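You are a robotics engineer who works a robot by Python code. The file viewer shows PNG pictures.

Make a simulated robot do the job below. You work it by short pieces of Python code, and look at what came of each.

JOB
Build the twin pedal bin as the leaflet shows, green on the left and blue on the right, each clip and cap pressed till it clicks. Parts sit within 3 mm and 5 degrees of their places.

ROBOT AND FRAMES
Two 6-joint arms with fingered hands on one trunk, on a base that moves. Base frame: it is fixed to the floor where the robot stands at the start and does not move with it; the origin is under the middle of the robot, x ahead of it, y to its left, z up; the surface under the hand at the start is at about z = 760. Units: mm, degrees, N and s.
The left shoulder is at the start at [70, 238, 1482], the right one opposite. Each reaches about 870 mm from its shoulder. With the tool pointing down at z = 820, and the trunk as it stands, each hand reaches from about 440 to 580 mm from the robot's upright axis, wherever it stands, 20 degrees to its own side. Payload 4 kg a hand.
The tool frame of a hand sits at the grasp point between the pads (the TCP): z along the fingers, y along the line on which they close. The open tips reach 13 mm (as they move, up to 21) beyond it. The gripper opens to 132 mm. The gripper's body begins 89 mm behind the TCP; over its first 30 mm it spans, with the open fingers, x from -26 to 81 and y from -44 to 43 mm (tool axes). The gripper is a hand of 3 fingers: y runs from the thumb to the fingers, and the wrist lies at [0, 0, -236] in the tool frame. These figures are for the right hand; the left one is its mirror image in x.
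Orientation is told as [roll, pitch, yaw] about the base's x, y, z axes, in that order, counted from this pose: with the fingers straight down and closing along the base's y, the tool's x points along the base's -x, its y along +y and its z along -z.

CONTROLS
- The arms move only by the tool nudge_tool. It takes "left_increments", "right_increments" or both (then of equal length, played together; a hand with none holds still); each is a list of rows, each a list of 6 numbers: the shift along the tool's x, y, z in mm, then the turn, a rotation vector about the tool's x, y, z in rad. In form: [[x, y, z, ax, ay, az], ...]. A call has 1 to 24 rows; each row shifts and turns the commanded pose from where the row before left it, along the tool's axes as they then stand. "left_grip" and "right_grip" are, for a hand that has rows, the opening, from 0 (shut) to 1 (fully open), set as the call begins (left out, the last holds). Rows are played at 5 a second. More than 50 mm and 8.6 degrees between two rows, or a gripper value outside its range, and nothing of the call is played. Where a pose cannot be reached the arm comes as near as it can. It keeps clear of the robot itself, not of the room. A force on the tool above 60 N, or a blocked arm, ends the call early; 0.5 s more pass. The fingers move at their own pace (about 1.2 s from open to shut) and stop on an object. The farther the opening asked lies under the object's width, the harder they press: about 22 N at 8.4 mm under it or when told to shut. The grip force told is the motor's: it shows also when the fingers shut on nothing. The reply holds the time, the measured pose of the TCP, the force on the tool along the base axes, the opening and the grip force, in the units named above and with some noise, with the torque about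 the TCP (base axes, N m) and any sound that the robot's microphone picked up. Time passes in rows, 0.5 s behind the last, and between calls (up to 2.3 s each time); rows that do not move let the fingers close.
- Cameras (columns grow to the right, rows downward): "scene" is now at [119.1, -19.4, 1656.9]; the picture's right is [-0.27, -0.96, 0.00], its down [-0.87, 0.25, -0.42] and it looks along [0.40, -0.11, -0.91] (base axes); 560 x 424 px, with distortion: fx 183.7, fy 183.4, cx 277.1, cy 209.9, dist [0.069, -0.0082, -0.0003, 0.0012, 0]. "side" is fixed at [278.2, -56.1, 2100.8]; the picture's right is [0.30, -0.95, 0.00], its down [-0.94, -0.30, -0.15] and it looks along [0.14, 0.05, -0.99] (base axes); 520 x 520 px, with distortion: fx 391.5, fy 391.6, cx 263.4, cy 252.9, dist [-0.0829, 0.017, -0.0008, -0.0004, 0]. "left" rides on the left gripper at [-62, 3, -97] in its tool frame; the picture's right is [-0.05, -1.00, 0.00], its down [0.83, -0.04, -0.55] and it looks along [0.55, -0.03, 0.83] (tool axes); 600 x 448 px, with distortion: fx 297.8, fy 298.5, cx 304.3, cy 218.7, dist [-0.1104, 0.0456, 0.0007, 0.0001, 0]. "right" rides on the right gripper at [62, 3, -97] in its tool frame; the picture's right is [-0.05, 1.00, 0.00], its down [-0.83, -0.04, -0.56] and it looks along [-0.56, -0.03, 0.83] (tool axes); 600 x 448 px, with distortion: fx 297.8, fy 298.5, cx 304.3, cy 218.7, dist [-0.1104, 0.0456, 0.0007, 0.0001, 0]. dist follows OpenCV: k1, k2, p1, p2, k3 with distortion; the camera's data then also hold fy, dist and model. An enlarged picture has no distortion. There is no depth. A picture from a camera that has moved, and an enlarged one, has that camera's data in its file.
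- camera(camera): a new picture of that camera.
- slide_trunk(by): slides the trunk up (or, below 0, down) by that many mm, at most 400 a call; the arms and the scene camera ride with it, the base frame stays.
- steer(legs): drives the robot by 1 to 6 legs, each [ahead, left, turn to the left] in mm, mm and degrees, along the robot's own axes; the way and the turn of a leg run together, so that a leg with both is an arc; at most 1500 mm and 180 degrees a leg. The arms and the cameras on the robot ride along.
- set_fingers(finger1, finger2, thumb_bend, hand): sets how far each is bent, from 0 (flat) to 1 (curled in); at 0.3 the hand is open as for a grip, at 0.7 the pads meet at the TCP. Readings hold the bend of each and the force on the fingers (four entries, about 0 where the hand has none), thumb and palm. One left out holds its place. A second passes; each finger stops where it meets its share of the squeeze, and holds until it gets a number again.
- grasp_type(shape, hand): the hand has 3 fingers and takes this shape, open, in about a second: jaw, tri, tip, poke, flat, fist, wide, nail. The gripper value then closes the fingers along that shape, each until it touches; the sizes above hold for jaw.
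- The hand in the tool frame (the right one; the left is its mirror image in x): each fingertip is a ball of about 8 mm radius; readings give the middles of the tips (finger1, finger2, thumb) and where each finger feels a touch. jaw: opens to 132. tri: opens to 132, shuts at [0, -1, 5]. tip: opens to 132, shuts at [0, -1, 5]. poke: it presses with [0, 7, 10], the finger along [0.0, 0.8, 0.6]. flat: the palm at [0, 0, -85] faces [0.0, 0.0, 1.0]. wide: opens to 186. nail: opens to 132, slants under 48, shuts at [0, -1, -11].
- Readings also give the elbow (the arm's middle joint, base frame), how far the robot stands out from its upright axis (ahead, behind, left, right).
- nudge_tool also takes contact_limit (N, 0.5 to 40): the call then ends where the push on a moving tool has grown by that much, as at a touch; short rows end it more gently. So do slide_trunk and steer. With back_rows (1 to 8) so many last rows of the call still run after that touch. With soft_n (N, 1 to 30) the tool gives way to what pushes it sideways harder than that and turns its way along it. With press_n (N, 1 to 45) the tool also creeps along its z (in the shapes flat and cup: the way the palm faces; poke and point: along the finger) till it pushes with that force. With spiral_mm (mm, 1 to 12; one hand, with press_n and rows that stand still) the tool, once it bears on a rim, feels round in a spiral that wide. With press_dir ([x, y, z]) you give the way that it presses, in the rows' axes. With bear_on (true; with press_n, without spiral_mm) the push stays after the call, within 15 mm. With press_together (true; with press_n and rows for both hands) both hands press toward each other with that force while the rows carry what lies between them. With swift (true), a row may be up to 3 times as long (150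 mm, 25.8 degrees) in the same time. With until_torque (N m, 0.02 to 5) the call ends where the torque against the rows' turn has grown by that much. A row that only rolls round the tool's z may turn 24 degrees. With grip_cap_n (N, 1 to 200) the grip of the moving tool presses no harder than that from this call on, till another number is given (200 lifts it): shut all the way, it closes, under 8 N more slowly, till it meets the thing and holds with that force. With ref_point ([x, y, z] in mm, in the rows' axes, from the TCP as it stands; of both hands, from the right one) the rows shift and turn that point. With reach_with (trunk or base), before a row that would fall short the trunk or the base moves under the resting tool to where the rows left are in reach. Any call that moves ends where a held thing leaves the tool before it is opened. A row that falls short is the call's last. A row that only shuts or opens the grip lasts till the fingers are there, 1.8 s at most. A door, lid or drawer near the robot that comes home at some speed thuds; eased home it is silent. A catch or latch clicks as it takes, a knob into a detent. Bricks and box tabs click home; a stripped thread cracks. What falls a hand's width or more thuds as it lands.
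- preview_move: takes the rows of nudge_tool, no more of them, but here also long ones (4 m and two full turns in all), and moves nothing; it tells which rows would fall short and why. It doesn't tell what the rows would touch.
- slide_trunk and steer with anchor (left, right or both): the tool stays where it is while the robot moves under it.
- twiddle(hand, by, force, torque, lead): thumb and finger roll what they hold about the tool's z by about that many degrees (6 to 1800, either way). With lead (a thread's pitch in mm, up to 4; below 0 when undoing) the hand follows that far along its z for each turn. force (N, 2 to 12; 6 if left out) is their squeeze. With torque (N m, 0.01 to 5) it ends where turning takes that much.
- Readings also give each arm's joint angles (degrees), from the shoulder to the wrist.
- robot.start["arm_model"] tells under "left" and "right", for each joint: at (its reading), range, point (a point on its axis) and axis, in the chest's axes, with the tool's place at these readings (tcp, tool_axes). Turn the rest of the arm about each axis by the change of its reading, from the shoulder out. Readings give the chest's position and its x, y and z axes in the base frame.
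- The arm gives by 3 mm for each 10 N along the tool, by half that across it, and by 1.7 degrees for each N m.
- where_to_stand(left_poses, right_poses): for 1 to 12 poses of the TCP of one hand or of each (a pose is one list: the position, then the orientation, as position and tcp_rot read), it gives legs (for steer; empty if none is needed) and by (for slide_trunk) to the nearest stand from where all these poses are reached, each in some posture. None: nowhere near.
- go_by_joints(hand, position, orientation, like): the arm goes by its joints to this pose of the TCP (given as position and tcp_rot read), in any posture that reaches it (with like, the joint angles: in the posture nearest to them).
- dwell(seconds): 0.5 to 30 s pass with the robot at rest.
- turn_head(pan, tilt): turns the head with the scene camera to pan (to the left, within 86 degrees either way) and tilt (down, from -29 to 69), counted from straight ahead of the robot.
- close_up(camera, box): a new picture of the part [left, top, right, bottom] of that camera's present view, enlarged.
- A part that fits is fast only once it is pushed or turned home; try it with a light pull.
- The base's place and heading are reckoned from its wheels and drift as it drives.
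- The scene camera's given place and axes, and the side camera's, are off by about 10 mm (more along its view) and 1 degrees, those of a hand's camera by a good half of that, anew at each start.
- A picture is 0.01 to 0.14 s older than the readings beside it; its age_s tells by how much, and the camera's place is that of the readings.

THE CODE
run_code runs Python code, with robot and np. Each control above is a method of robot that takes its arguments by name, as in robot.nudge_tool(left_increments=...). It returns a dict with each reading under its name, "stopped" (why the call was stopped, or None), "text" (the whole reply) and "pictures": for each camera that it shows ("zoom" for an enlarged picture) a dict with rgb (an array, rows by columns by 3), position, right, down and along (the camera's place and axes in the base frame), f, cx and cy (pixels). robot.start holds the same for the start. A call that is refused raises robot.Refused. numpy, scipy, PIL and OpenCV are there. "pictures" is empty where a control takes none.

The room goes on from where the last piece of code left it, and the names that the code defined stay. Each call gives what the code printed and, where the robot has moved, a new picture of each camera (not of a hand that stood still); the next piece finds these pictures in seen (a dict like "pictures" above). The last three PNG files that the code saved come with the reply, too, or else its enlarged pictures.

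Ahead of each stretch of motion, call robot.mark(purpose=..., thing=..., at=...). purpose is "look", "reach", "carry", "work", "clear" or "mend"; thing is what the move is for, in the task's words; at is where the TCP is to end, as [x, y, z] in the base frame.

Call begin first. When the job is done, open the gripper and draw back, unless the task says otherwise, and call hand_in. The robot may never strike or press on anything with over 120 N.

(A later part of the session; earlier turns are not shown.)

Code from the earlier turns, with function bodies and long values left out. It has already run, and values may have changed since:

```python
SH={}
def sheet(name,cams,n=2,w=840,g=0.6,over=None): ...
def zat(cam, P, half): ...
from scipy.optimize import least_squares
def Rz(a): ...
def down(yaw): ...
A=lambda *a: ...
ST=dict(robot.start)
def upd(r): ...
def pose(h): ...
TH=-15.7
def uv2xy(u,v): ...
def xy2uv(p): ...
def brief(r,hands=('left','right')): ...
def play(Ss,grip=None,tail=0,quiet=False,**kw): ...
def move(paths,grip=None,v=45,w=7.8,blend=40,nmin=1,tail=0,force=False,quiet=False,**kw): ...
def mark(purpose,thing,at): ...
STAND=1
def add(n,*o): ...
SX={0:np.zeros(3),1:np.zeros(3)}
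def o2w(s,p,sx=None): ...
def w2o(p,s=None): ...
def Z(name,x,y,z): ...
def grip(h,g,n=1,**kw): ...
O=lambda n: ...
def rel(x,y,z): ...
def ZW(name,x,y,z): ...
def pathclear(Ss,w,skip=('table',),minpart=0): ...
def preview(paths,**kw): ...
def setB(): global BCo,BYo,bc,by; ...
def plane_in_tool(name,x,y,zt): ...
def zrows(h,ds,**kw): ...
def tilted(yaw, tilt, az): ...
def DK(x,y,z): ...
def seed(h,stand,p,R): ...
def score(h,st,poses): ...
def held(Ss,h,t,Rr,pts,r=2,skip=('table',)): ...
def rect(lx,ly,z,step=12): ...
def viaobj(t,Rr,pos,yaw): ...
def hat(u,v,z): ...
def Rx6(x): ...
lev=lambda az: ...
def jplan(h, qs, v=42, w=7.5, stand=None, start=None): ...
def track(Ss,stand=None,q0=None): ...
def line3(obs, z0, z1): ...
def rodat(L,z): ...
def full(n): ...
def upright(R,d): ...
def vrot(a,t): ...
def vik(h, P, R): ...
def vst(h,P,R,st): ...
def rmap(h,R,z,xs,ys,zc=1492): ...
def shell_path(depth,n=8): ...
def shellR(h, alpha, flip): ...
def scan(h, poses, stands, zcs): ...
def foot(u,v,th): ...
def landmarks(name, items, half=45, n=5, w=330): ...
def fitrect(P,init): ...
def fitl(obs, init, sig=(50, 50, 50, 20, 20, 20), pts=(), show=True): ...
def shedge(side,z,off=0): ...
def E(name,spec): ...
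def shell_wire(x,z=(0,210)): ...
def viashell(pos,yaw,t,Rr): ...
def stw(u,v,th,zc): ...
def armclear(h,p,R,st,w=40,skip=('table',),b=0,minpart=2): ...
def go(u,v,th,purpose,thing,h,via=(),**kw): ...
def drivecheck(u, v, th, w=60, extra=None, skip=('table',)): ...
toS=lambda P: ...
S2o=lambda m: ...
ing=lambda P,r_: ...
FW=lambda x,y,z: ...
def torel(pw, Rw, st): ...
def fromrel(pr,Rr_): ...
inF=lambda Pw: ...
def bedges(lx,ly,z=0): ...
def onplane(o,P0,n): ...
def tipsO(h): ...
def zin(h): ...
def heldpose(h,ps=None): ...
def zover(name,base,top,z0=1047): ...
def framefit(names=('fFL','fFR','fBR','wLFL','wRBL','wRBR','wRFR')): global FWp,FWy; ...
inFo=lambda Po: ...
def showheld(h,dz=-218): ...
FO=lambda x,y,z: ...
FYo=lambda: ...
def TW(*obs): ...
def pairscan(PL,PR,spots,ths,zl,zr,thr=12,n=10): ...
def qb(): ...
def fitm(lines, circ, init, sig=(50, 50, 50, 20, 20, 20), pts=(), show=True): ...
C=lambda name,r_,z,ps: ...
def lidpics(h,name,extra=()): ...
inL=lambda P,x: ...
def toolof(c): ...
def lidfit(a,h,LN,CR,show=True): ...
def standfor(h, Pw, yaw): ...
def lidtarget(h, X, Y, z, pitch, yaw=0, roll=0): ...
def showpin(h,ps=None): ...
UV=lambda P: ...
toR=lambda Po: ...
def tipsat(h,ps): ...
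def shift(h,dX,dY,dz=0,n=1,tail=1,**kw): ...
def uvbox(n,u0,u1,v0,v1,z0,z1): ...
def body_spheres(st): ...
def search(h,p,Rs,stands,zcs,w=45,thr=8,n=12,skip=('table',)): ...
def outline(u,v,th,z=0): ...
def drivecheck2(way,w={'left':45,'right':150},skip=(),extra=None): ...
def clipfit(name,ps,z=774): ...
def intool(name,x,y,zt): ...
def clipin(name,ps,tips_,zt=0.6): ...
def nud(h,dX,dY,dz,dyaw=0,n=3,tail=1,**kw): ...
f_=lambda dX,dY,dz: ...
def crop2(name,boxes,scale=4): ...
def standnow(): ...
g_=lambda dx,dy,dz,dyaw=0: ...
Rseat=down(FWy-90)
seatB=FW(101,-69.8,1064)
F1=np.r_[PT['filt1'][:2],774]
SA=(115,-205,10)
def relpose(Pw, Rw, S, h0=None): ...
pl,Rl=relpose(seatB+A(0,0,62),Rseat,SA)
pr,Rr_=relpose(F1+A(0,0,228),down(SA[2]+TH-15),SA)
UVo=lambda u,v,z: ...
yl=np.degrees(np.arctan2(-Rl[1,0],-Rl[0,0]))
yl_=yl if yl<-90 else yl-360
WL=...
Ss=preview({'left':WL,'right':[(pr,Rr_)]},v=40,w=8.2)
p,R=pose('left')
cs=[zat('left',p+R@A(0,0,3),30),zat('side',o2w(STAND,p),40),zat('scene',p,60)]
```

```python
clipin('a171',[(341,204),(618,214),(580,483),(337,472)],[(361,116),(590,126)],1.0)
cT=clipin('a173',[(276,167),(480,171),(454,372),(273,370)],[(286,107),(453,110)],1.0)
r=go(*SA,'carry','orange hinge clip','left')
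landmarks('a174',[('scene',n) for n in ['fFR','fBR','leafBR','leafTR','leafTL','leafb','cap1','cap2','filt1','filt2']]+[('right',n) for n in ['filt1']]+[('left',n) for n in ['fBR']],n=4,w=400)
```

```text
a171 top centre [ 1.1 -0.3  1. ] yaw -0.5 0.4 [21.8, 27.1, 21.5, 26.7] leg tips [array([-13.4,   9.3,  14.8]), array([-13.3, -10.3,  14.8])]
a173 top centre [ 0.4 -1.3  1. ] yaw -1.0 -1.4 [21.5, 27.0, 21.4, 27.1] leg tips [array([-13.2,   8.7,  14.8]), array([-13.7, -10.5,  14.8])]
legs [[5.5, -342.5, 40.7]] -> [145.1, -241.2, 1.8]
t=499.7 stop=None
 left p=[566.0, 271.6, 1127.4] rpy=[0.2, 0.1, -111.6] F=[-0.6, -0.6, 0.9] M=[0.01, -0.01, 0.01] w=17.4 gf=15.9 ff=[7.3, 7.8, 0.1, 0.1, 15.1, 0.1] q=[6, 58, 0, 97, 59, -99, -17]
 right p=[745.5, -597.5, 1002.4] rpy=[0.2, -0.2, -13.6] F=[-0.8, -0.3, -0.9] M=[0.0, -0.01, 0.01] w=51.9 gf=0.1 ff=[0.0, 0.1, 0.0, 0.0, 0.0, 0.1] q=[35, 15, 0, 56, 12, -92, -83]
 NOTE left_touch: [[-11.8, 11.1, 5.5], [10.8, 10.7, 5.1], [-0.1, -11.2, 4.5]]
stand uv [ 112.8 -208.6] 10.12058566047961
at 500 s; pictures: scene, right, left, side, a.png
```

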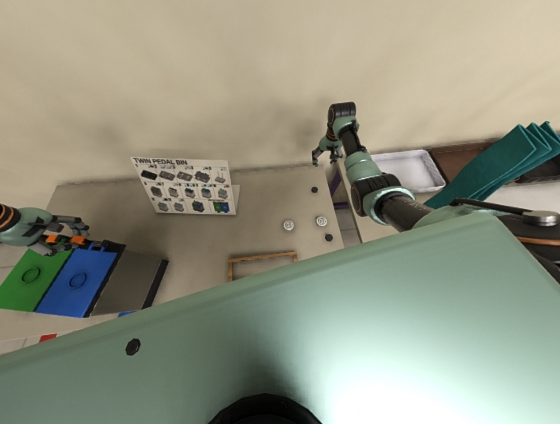

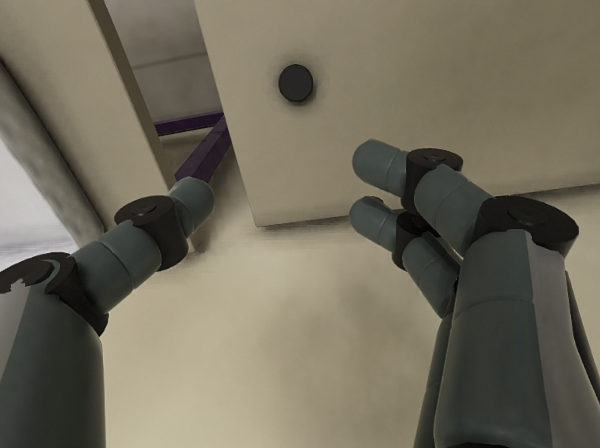

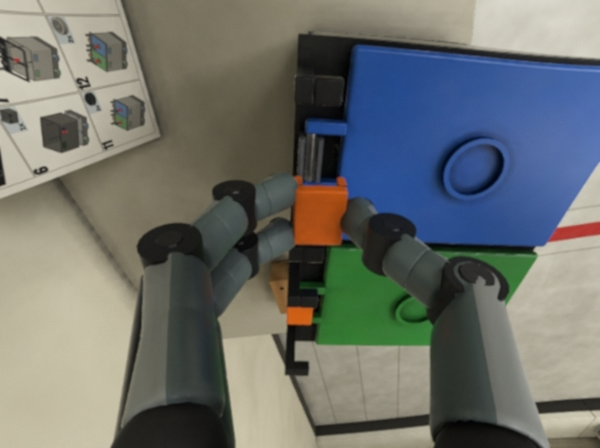

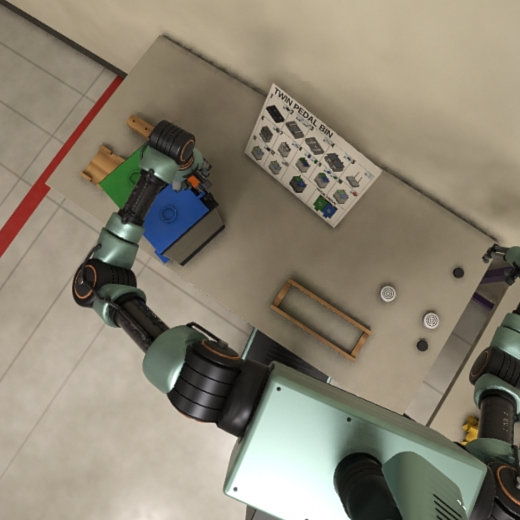

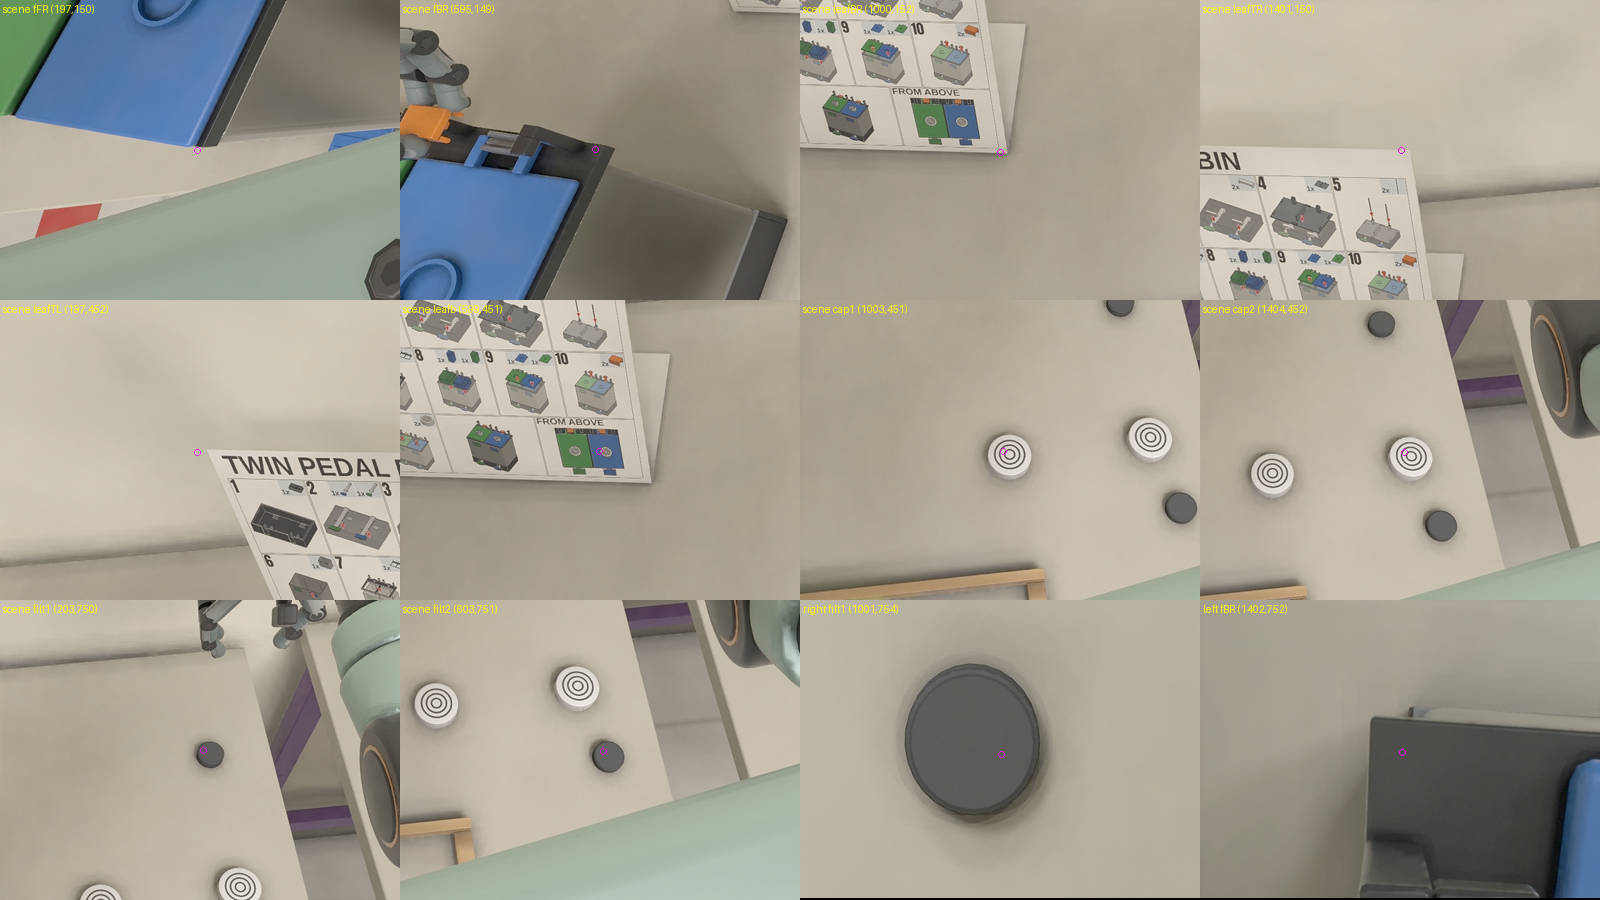

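```python
add('fFR',('a174',205,148)); add('fBR',('a174',605,145),('a174',1371,717)); add('leafBR',('a174',1007,153)); add('leafTR',('a174',1410,149)); add('leafTL',('a174',207,450)); add('leafb',('a174',606,452))
add('cap1',('a174',1009,454)); add('cap2',('a174',1411,456)); add('filt1',('a174',210,753),('a174',972,742)); add('filt2',('a174',608,756))
qb(); framefit(); print('stand',np.round(standnow(),1), 'TCP',inFo(pose('left')[0]))
cs=[zat('left',FO(101,-69.8,1057),45),zat('side',FW(101,-69.8,1085),50),zat('scene',FO(101,-69.8,1085),80)]
sheet('a',cs,2,800); SH['a175']=SH['a']
```

```text
stand 18 [-90.5  11.7  -6.9] rms 0.86 pose noise max [0.5 0.5 0.9 0.1 0.1 0.1]
 outlier ('leafBR', ('a142', 139, 516)) [1.3 3. ]
 outlier ('fFL', ('a142', 168, 199)) [-4.7  1.6]
frame [ 482.   339.4 1044.1] -28.801999084976128 res [ 0.  -0.5  0.1  0.1 -0.1  0.4  0.4  0.1 -0.7  0.3 -0.2  0.1  0.5 -0.5] z [1043.4 1043.4 1044.3 1044.5 1044.1 1044.1 1044.6]
stand [ 114.6 -206.2   10.6] TCP [  98.6  -71.6 1127.4]
at 500 s; pictures: a.png
```

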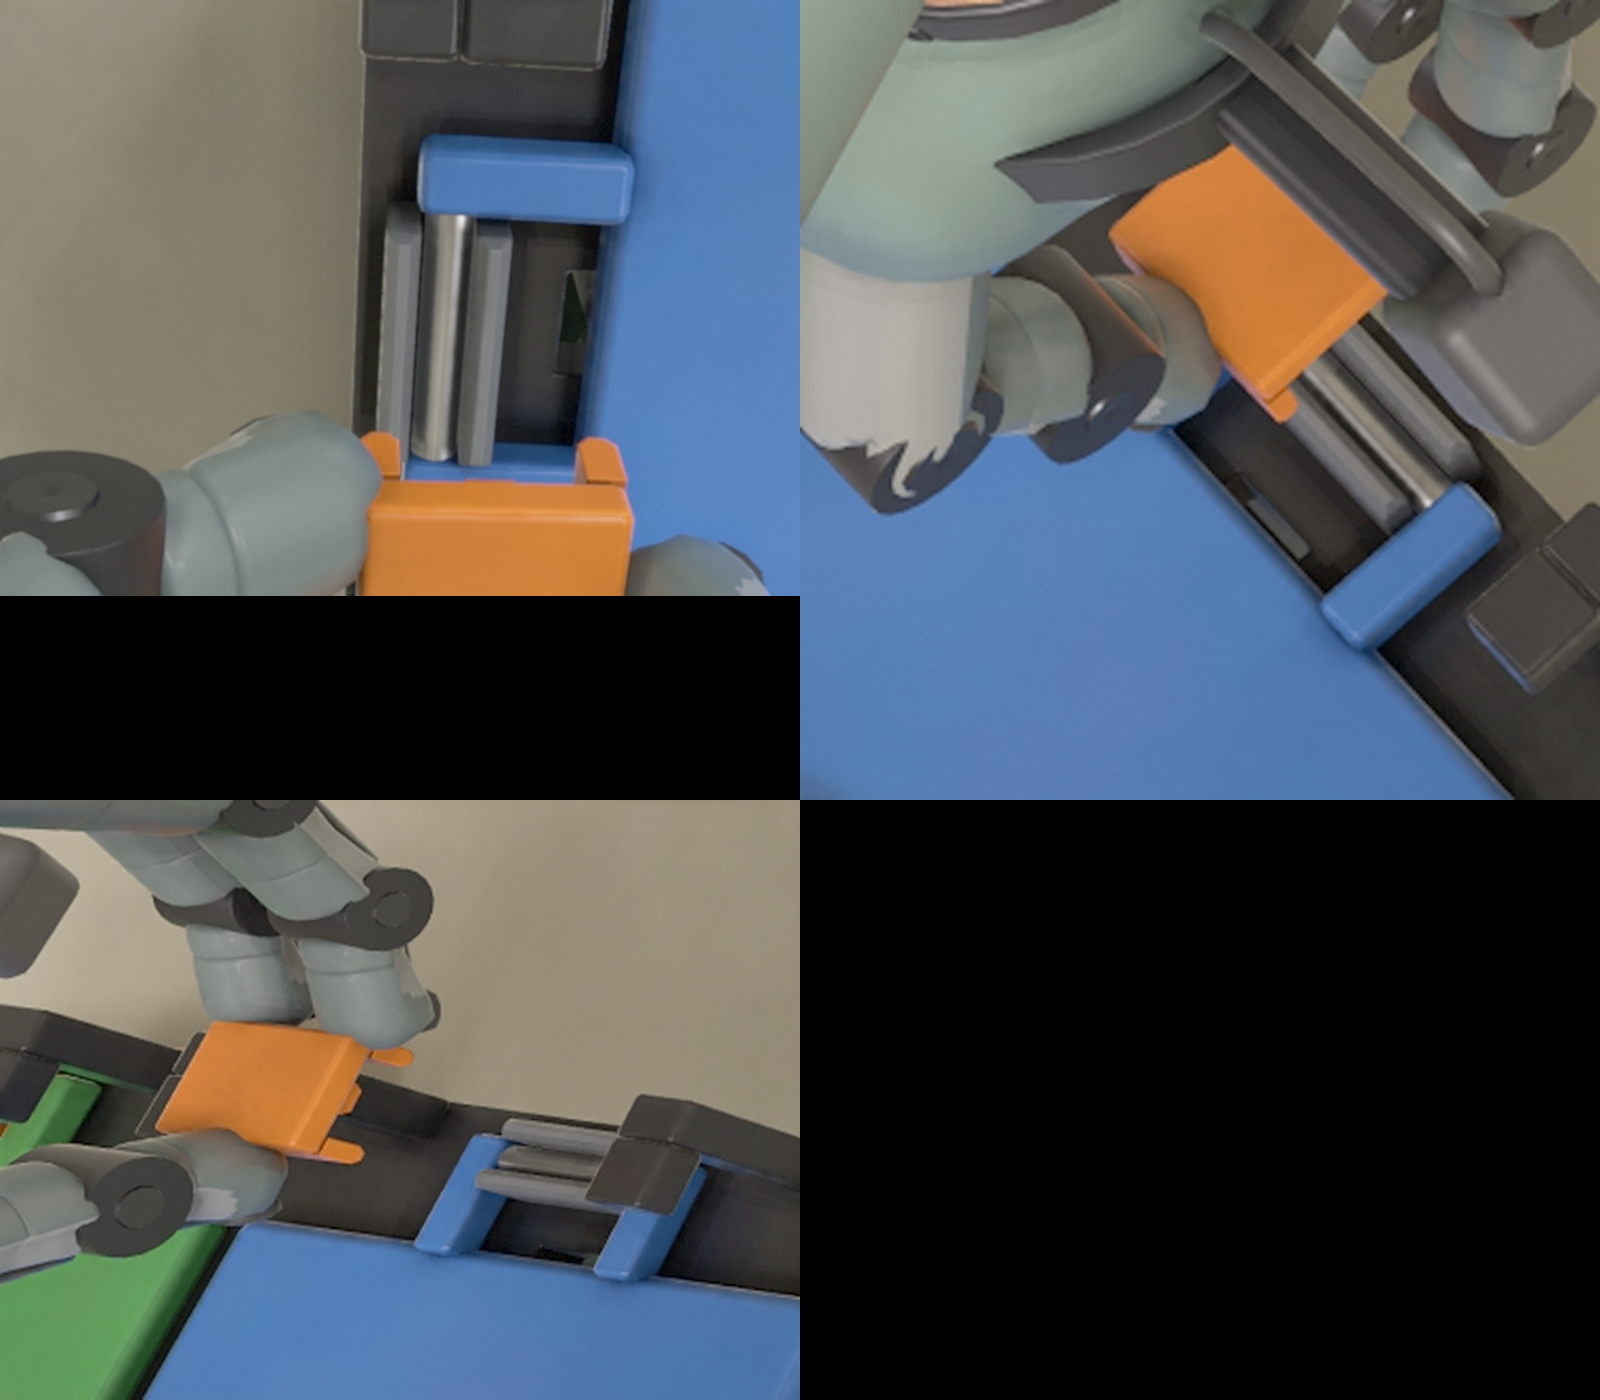

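```python
ps=toolof(SH['a175'][0][0])
Ws=[Z('a175',x,y,1058) for x,y in [(403,235),(495,239),(480,463),(391,440)]]
for w_ in Ws: print(inFo(w_))
print('frame edge',inFo(Z('a175',364,70,1045)),inFo(Z('a175',352,415,1045)))
sc_=(Ws[0]+Ws[1])/4+(Ws[2]+Ws[2]+(Ws[0]-Ws[1]))/4; e=Ws[2]-Ws[1]; sy=np.degrees(np.arctan2(e[1],e[0]))
print('seat centre',inFo(sc_),'yaw',sy-FYo(),'tool',inFo(ps[0]),np.degrees(np.arctan2(-ps[1][1,0],-ps[1][0,0]))-FYo())
print('clip',inFo(ps[0]+ps[1]@cT))
```

```text
[ 106.6  -84.5 1058. ]
[  95.7  -84.6 1058. ]
[  95.1  -55.1 1058. ]
[ 106.7  -57.8 1058. ]
frame edge [ 112.   -99.9 1045. ] [ 112.  -55. 1045.]
seat centre [ 100.8  -69.8 1058. ] yaw 91.13185140365589 tool [  99.7  -71.6 1127.1] -89.61279714294932
clip [  98.4  -71.1 1126.1]
at 500 s; pictures: none, as the robot has not moved
```

```python
p,R=pose('left'); pT=p+Rz(FYo())@A(2.7,1.2,0); pT[2]=1078
RT=Rz(-1.6)@down(ST['left_tcp_rot'][2])
r=move({'left':[(pT,RT)]},v=14,tail=2)
cs=[zat('left',FO(101,-78,1058),30),zat('side',FW(101,-72,1062),35),zat('scene',FO(101,-72,1062),50)]
sheet('a',cs,2,800); SH['a176']=SH['a']; print(inFo(pose('left')[0]))
```

```text
t=501.3 stop=None
 left p=[568.2, 272.8, 1076.9] rpy=[-0.1, 0.2, -113.1] F=[0.3, -0.1, -0.2] M=[0.01, -0.02, -0.02] w=17.4 gf=15.4 ff=[7.3, 7.8, 0.0, 0.0, 15.0, 0.0] q=[5, 52, 0, 93, 52, -97, -23]
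 NOTE left_mean force: [-0.09, 0.44, -0.19] | left_touch: [[-12.1, 11.0, 5.2], [11.3, 10.4, 5.5], [0.3, -11.3, 3.7]] | right_mean force: [0.14, 0.37, 0.2] | left joints allow a turn about the tool's z of: [140.0, -190.0]
[ 100.2  -69.7 1076.9]
at 501 s; pictures: scene, left, side, a.png
```

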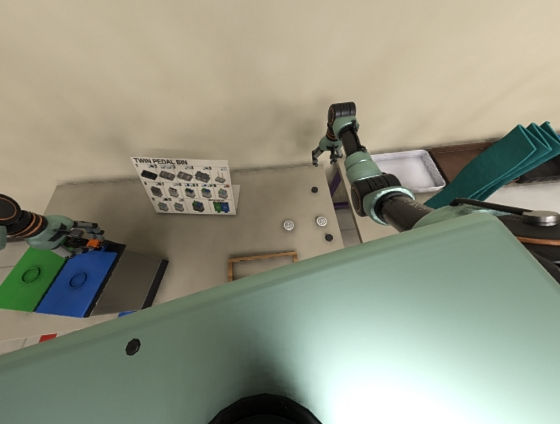

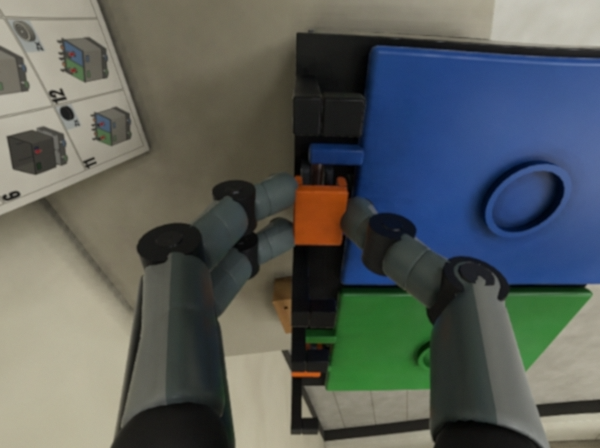

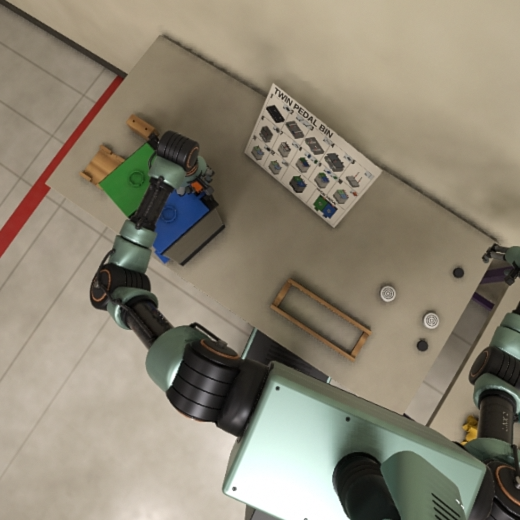

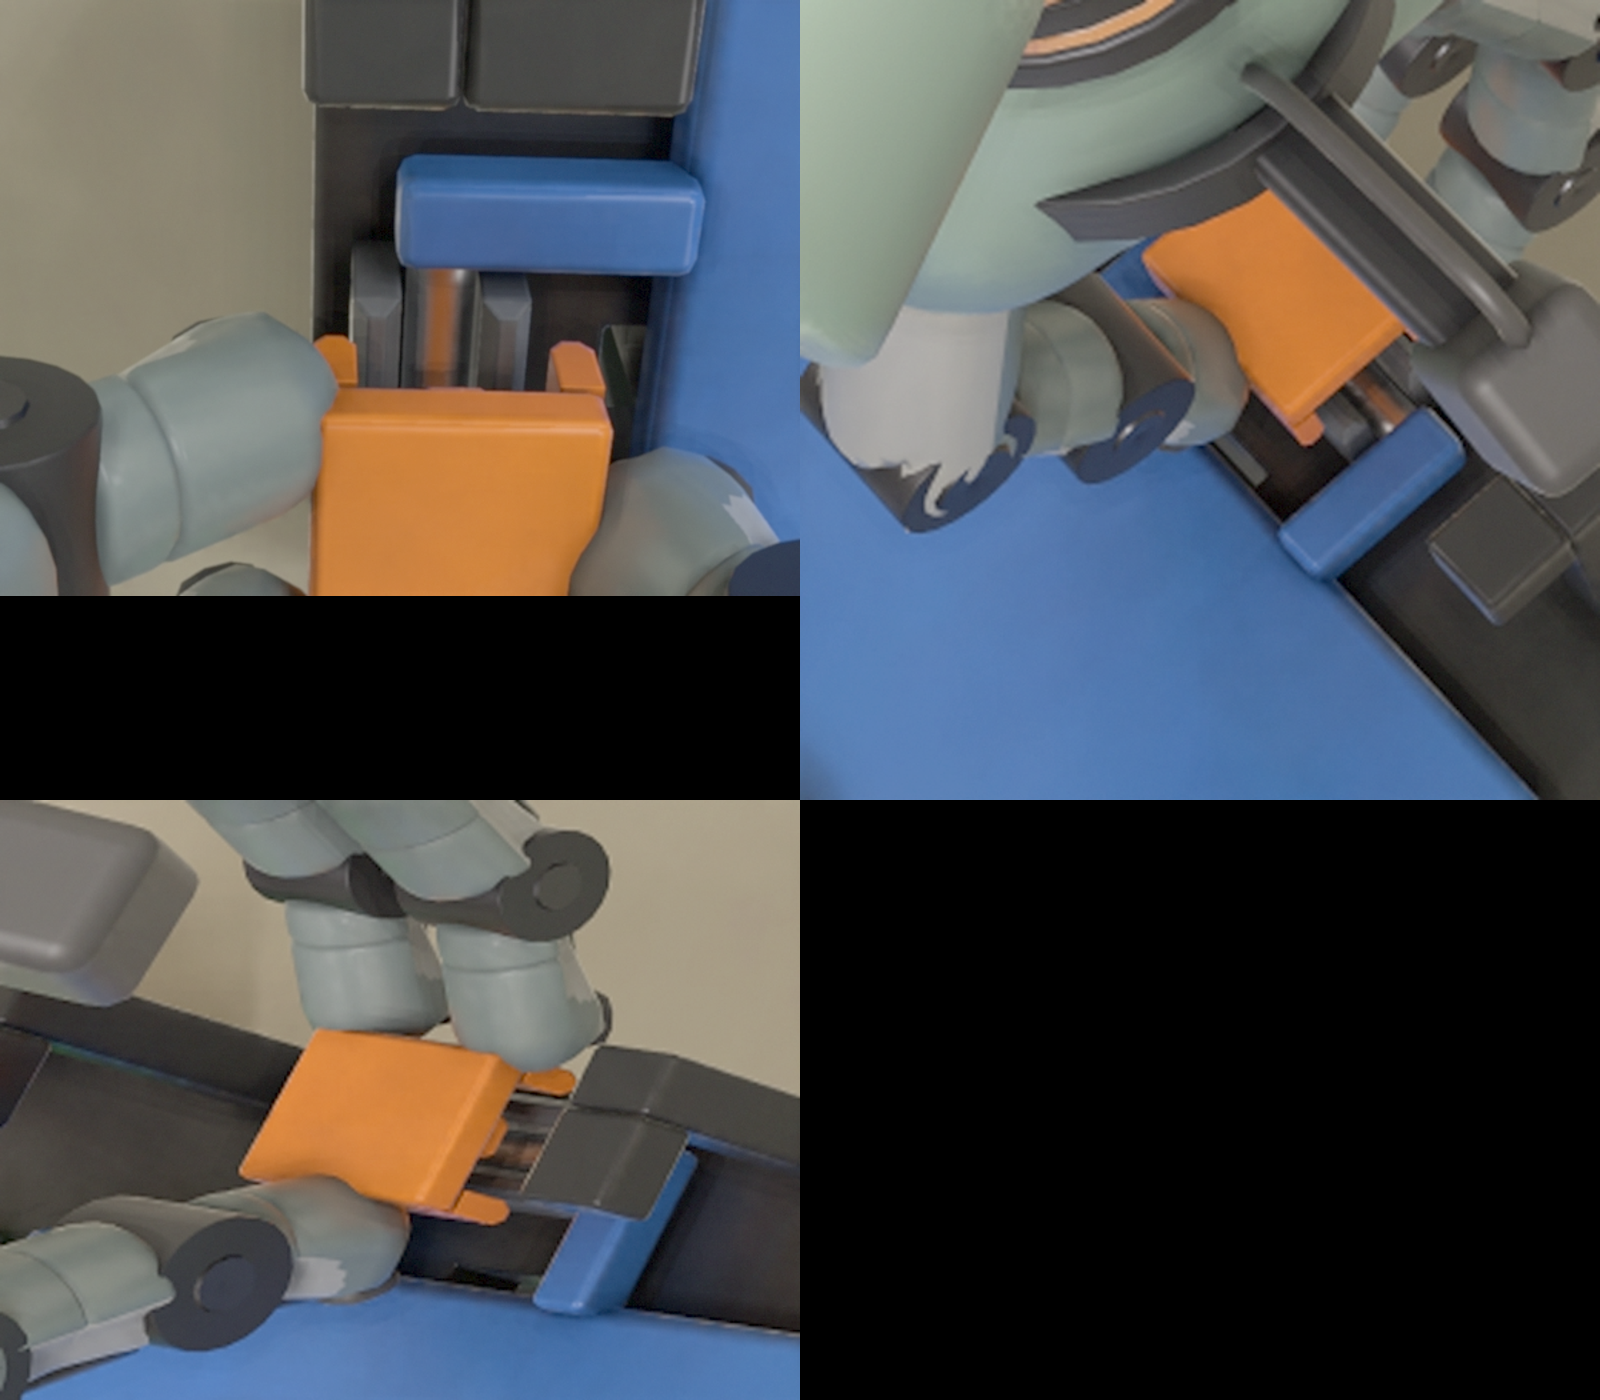

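```python
p,R=pose('left')
rows=[f_(0.4,-0.35,-1)]*2+[f_(0,0,-1.6)]*5+[[0.]*6]*2
r=upd(robot.nudge_tool(left_increments=rows,contact_limit=3.5)); brief(r,['left'])
cs=[zat('left',FO(101,-80,1058),24),zat('side',FW(101,-72,1062),35),zat('scene',FO(101,-72,1062),50)]
sheet('a',cs,3,600); SH['a177']=SH['a']; print(inFo(pose('left')[0]))
```

```text
t=503.3 stop=None
 left p=[568.4, 270.7, 1068.3] rpy=[-0.1, 0.2, -113.1] F=[0.1, 1.4, 2.0] M=[0.04, 0.1, 0.01] w=17.1 gf=16.1 ff=[7.7, 6.9, 0.0, 0.0, 17.1, 0.0] q=[5, 50, 0, 92, 50, -96, -24]
 NOTE left_mean force: [-0.52, 0.93, 1.53] | left_touch: [[-12.5, 10.1, 4.8], [11.3, 11.2, 5.0], [-0.2, -12.1, 5.1]] | right_mean force: [-0.55, -0.32, -0.75] | left joints allow a turn about the tool's z of: [140.0, -190.0]
[ 101.1  -71.6 1068.3]
at 503 s; pictures: scene, left, side, a.png
```

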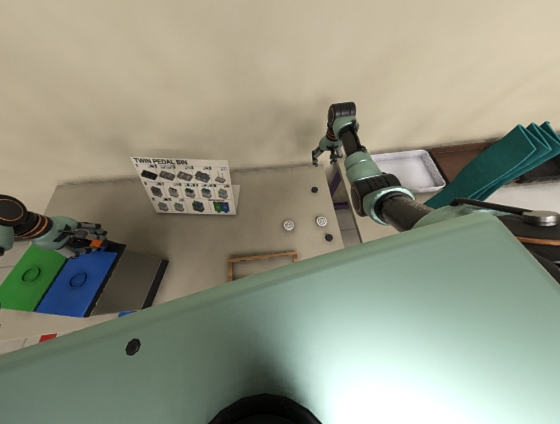

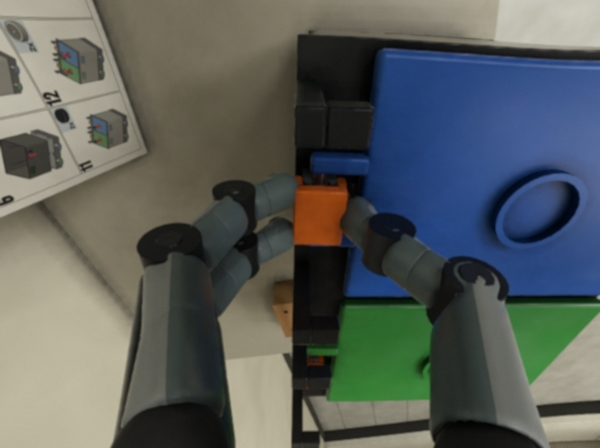

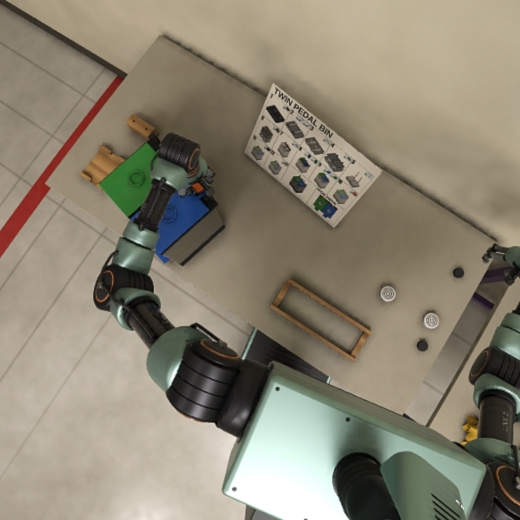

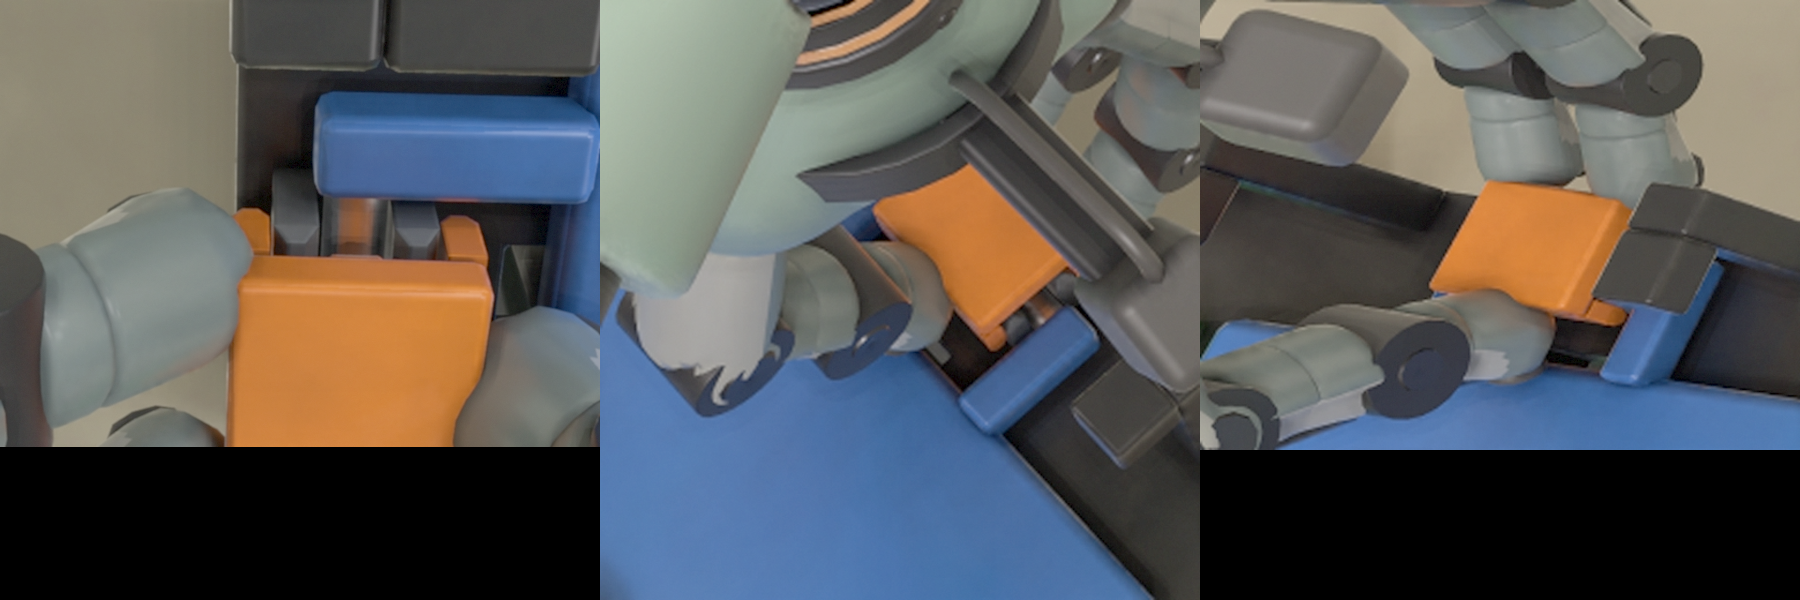

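```python
p,R=pose('left')
mark('work','orange hinge clip',p+A(0,0,11))
r=upd(robot.nudge_tool(left_increments=[f_(0,0,0.6),f_(0,0,0),f_(0,0,0),f_(0,0.3,5),f_(-0.5,0.4,7),f_(-0.3,0.3,5)],left_grip=31/186)); brief(r,['left'])
c0=zat('left',FO(101,-74,1060),28); c1=zat('side',FW(101,-72,1062),35); c2=zat('scene',FO(101,-72,1062),50)
r=grip('left',0.0,n=2,grip_cap_n=10)
cs=[c0,c1,c2,zat('left',FO(101,-74,1064),28),zat('side',FW(101,-72,1062),35),zat('scene',FO(101,-72,1062),50)]
sheet('a',cs,3,600); SH['a178']=SH['a']; print(inFo(pose('left')[0]))
```

```text
t=505.8 stop=None
 left p=[569.4, 273.2, 1085.1] rpy=[-0.1, 0.2, -113.1] F=[0.2, 0.3, 0.6] M=[0.01, -0.02, 0.03] w=31.3 gf=0.1 ff=[0.1, 0.1, 0.0, 0.1, 0.0, 0.1] q=[6, 52, 0, 93, 52, -97, -22]
 NOTE left joints allow a turn about the tool's z of: [150.0, -190.0]
t=507.7 stop=None
 left p=[569.6, 273.2, 1084.8] rpy=[-0.1, 0.2, -113.1] F=[0.3, -0.6, -0.2] M=[0.01, 0.01, -0.02] w=0.1 gf=9.7 ff=[0.1, 0.0, 0.1, 0.1, 0.0, 0.1] q=[5, 52, 0, 93, 52, -97, -22]
 NOTE left_mean force: [-0.24, -0.22, -0.19] | right_mean force: [0.05, -0.18, -0.01] | left joints allow a turn about the tool's z of: [150.0, -190.0]
  tips [[-12.5, 2.3, 3.8], [11.9, 2.3, 4.5], [-0.2, -5.1, 2.8]] bend [0.72, 0.72, 0.71]
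[ 101.3  -68.8 1084.8]
at 508 s; pictures: scene, left, side, a.png
```

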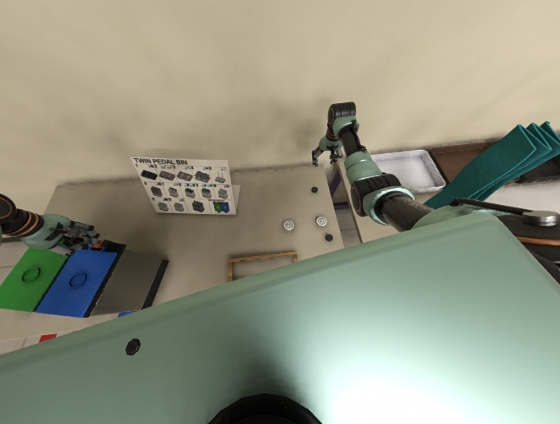

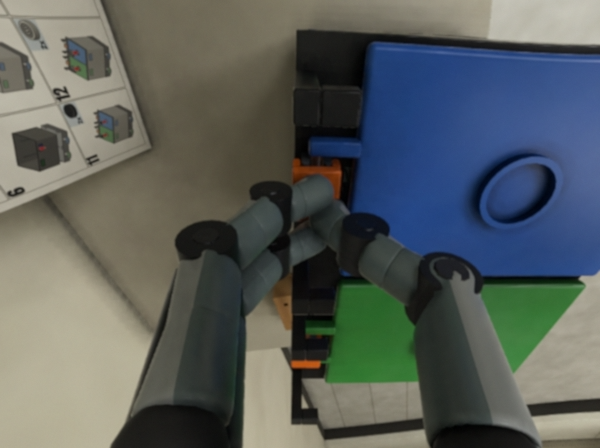

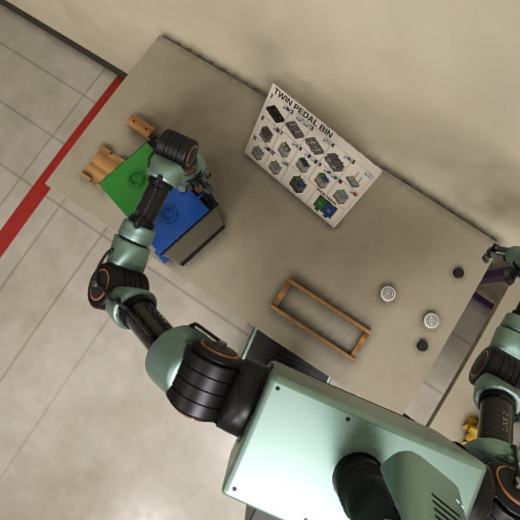

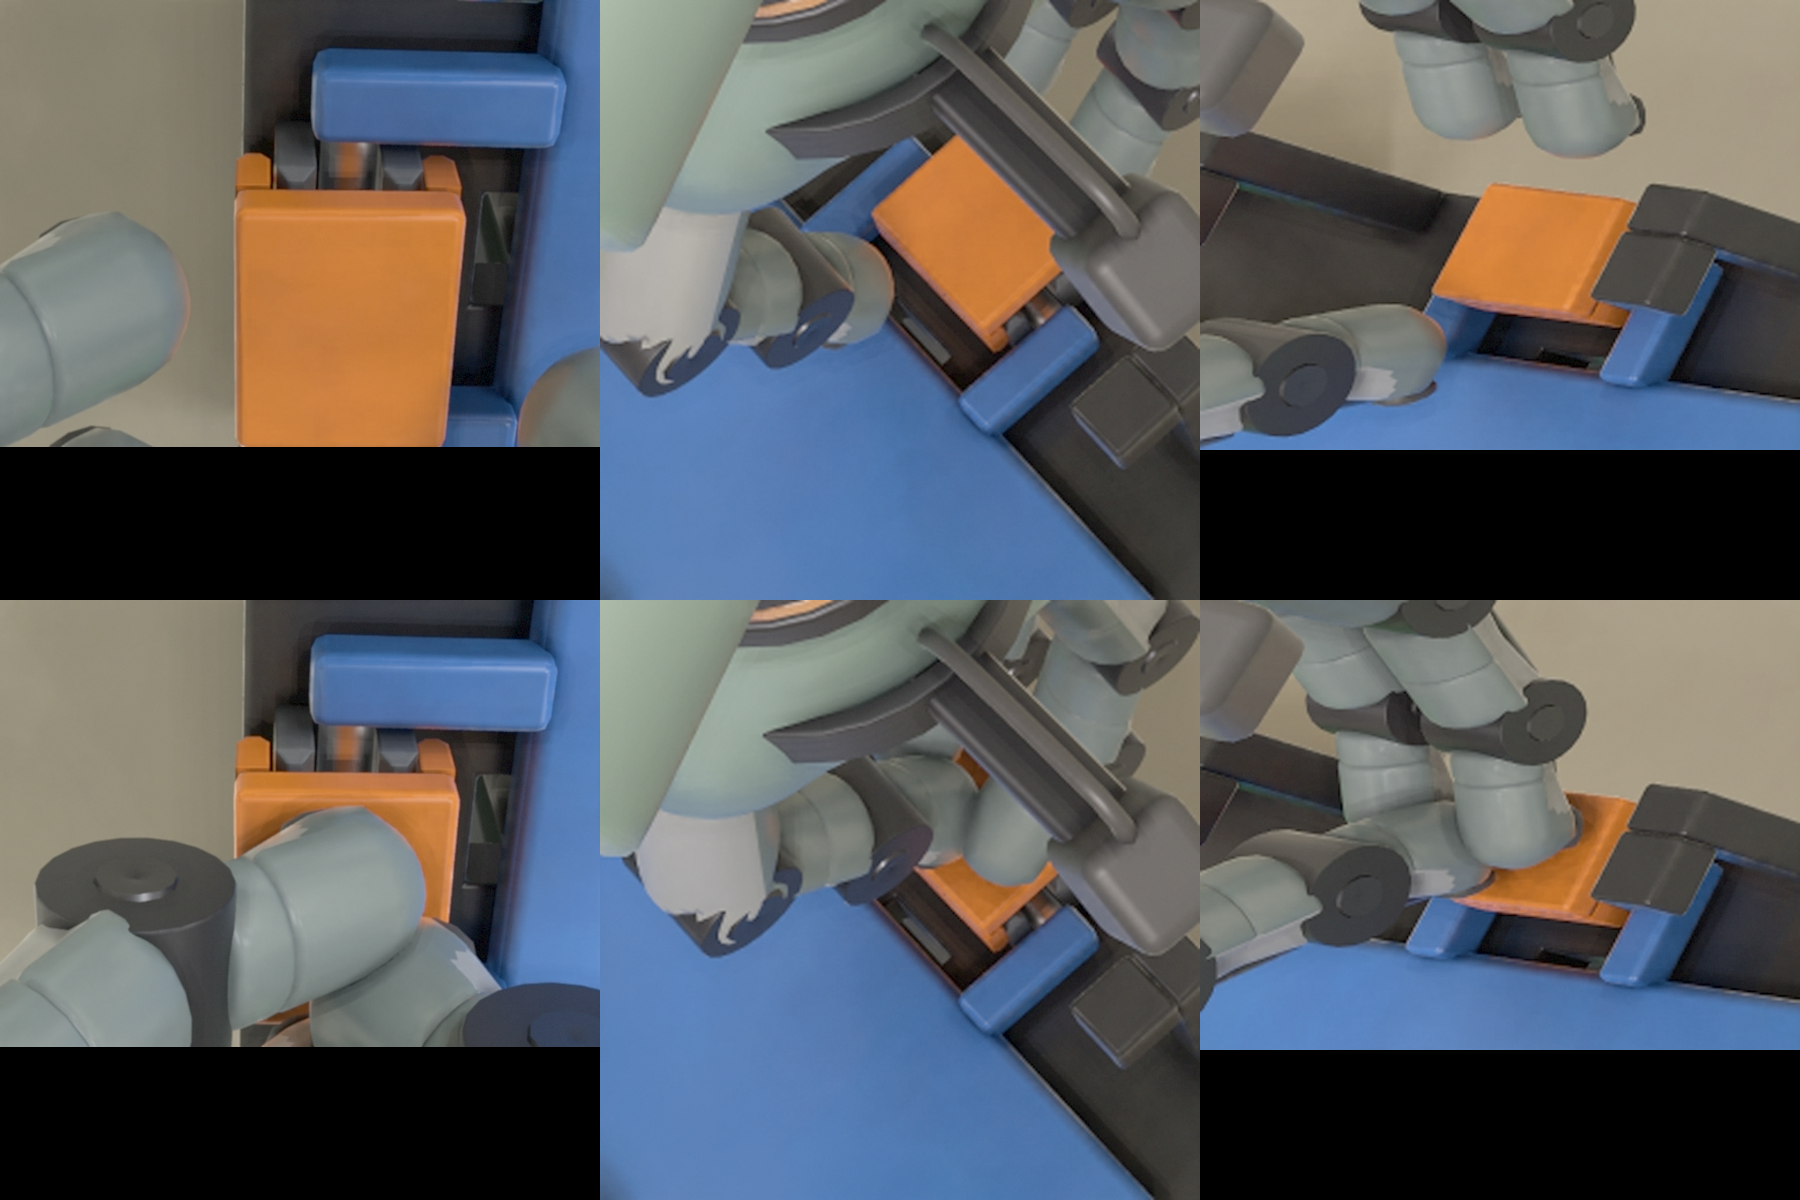

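```python
p,R=pose('left')
mark('work','orange hinge clip',p+A(0,0,-6))
rows=[f_(0,-0.6,-1.2)]*2+[f_(0,0,-1.4)]*8+[[0.]*6]
r=upd(robot.nudge_tool(left_increments=rows,contact_limit=14)); brief(r,['left'])
cs=[zat('left',FO(101,-78,1060),28),zat('side',FW(101,-72,1062),35),zat('scene',FO(101,-72,1062),50)]
sheet('a',cs,3,600); SH['a179']=SH['a']; print(inFo(pose('left')[0]))
```

```text
t=510.5 stop=stopped in row 11 (left hand): the force on the tool changed by as much as was asked; the commanded pose now lies on the row's line, as far along as the tool got
 left p=[570.7, 271.2, 1077.1] rpy=[-0.1, 0.5, -113.2] F=[-0.1, 0.2, 2.0] M=[0.0, 0.03, -0.02] w=0.1 gf=10.4 ff=[0.1, 0.0, 0.0, 0.0, 0.1, 0.1] q=[6, 51, 0, 92, 51, -97, -23]
 NOTE left joints allow a turn about the tool's z of: [140.0, -190.0] | heard: snap | stopped in row 11 (left hand): the force on the tool changed by as much as was asked; the commanded pose now lies on the row's line, as far along as the tool got
[ 103.1  -70.2 1077.1]
at 510 s; pictures: scene, left, side, a.png
```

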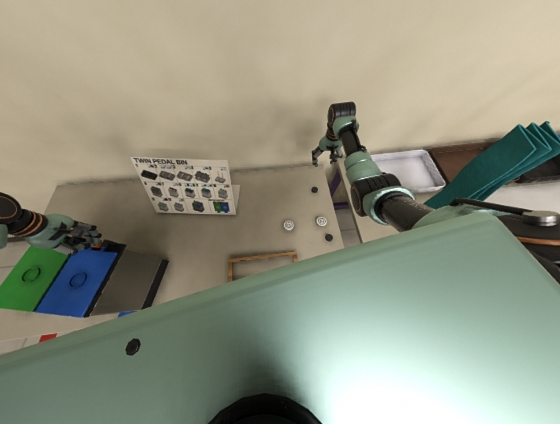

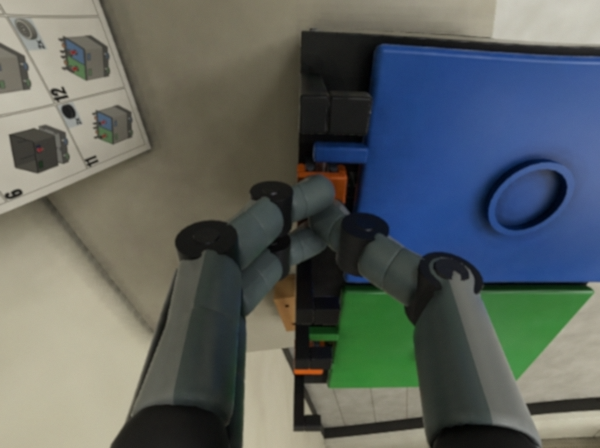

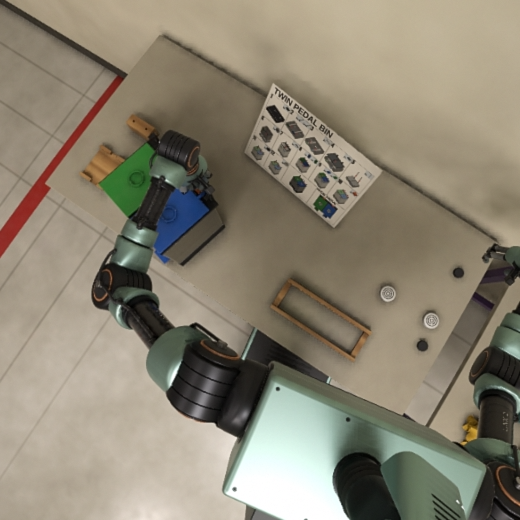

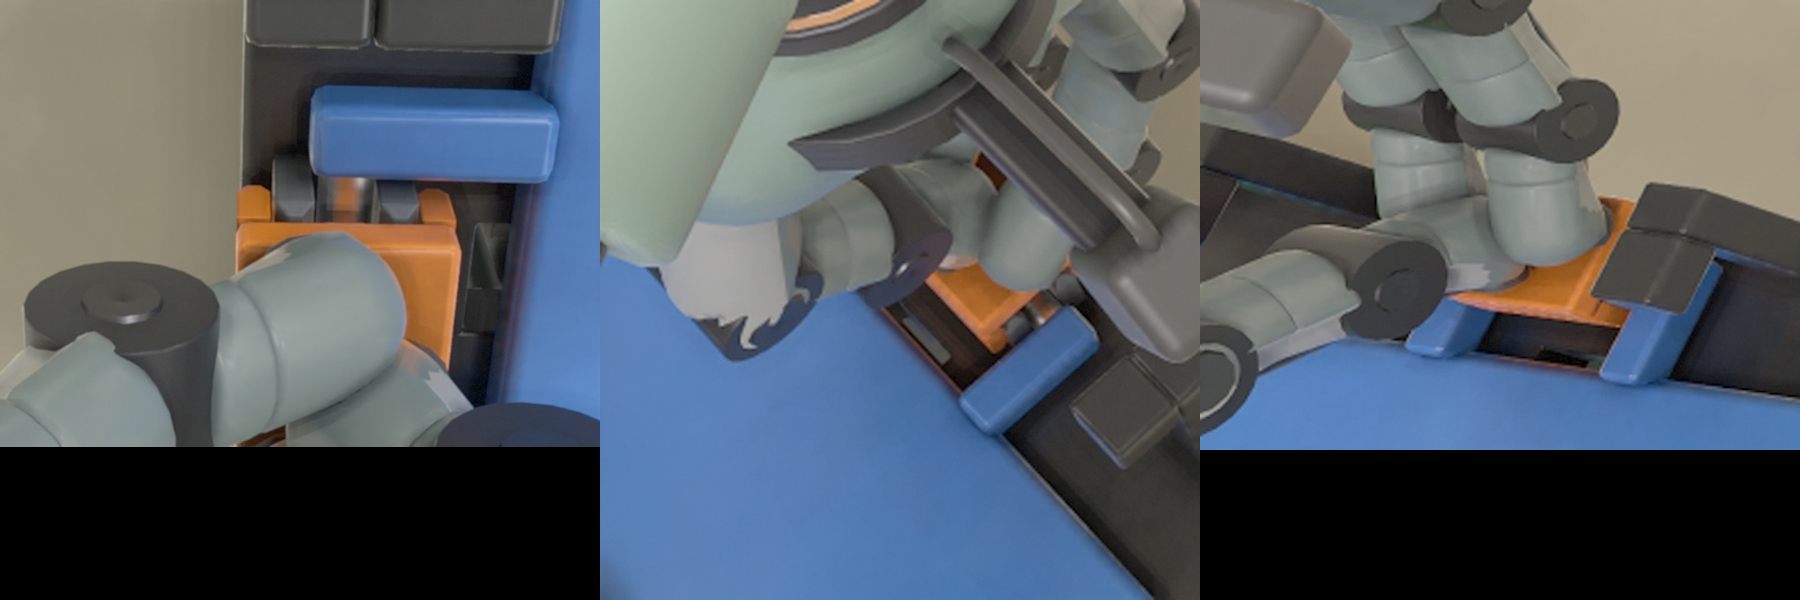

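```python
cs=[zat('right',O('filt1'),32)]
sheet('a',cs,1,800,g=0.5); SH['a180']=SH['a']
def circ(name,ps,z,world=False):
    P=np.array([(ZW if world else Z)(name,x,y,z)[:2] for x,y in ps]); s=least_squares(lambda x:np.linalg.norm(P-x[:2],axis=1)-x[2],[*P.mean(0),20])
    print('circle',np.round(s.x[:2],1),'dia %.1f'%(2*s.x[2]),'res',np.round(s.fun,1)); return np.r_[s.x[:2],z]
p,R=pose('left'); pL=rel(620,280,1120)
W=[(p+A(0,0,55),R),(pL,down(ST['left_tcp_rot'][2]-20))]
Ss=preview({'left':W},v=40); pathclear(Ss,50)
for zc in (1400,1310,1290):
    st=stw(*standnow(),zc); print(zc,armclear('left',o2w(STAND,pL)+A(0,0,zc-1492),Rz(SX[STAND][2])@W[-1][1],st,52,('table',),0,0),armclear('right',F1,down(-20),st,52,('table',),0,1))
```

```text
left rows 10 margins [16, 11, 5, 1, -3, -4, 1, 3, 5, 6] dq 9 q [  44.    5.    0.   65.    4. -109.  -47.]
every row is in reach
left clearance [('bin', (23, 0, 0)), ('post3', (31, 0, 0)), ('post2', (33, 0, 0)), ('leaf', (135, 0, 9))]
1400 ([('leaf', (87, 0)), ('post3', (147, 4)), ('bin', (156, 4))], [43, 5, 0, 67, 4, -110, -47]) ([('stretchR', (67, 1)), ('table2', (113, 1)), ('wall', (151, 3))], [52, 12, 0, 10, 8, -63, -88])
1310 ([('leaf', (42, 0)), ('bin', (117, 4)), ('post3', (127, 4))], [43, 5, 0, 67, 4, -110, -47]) ([('stretchR', (67, 1)), ('table2', (113, 1)), ('wall', (151, 3))], [37, 14, 0, 45, 11, -83, -85])
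1290 ([('leaf', (32, 0)), ('bin', (114, 4)), ('post3', (127, 4))], [43, 5, 0, 67, 4, -110, -47]) ([('stretchR', (67, 1)), ('table2', (113, 1)), ('wall', (151, 3))], [35, 15, 0, 50, 12, -87, -84])
at 510 s; pictures: scene, side, a.png
```

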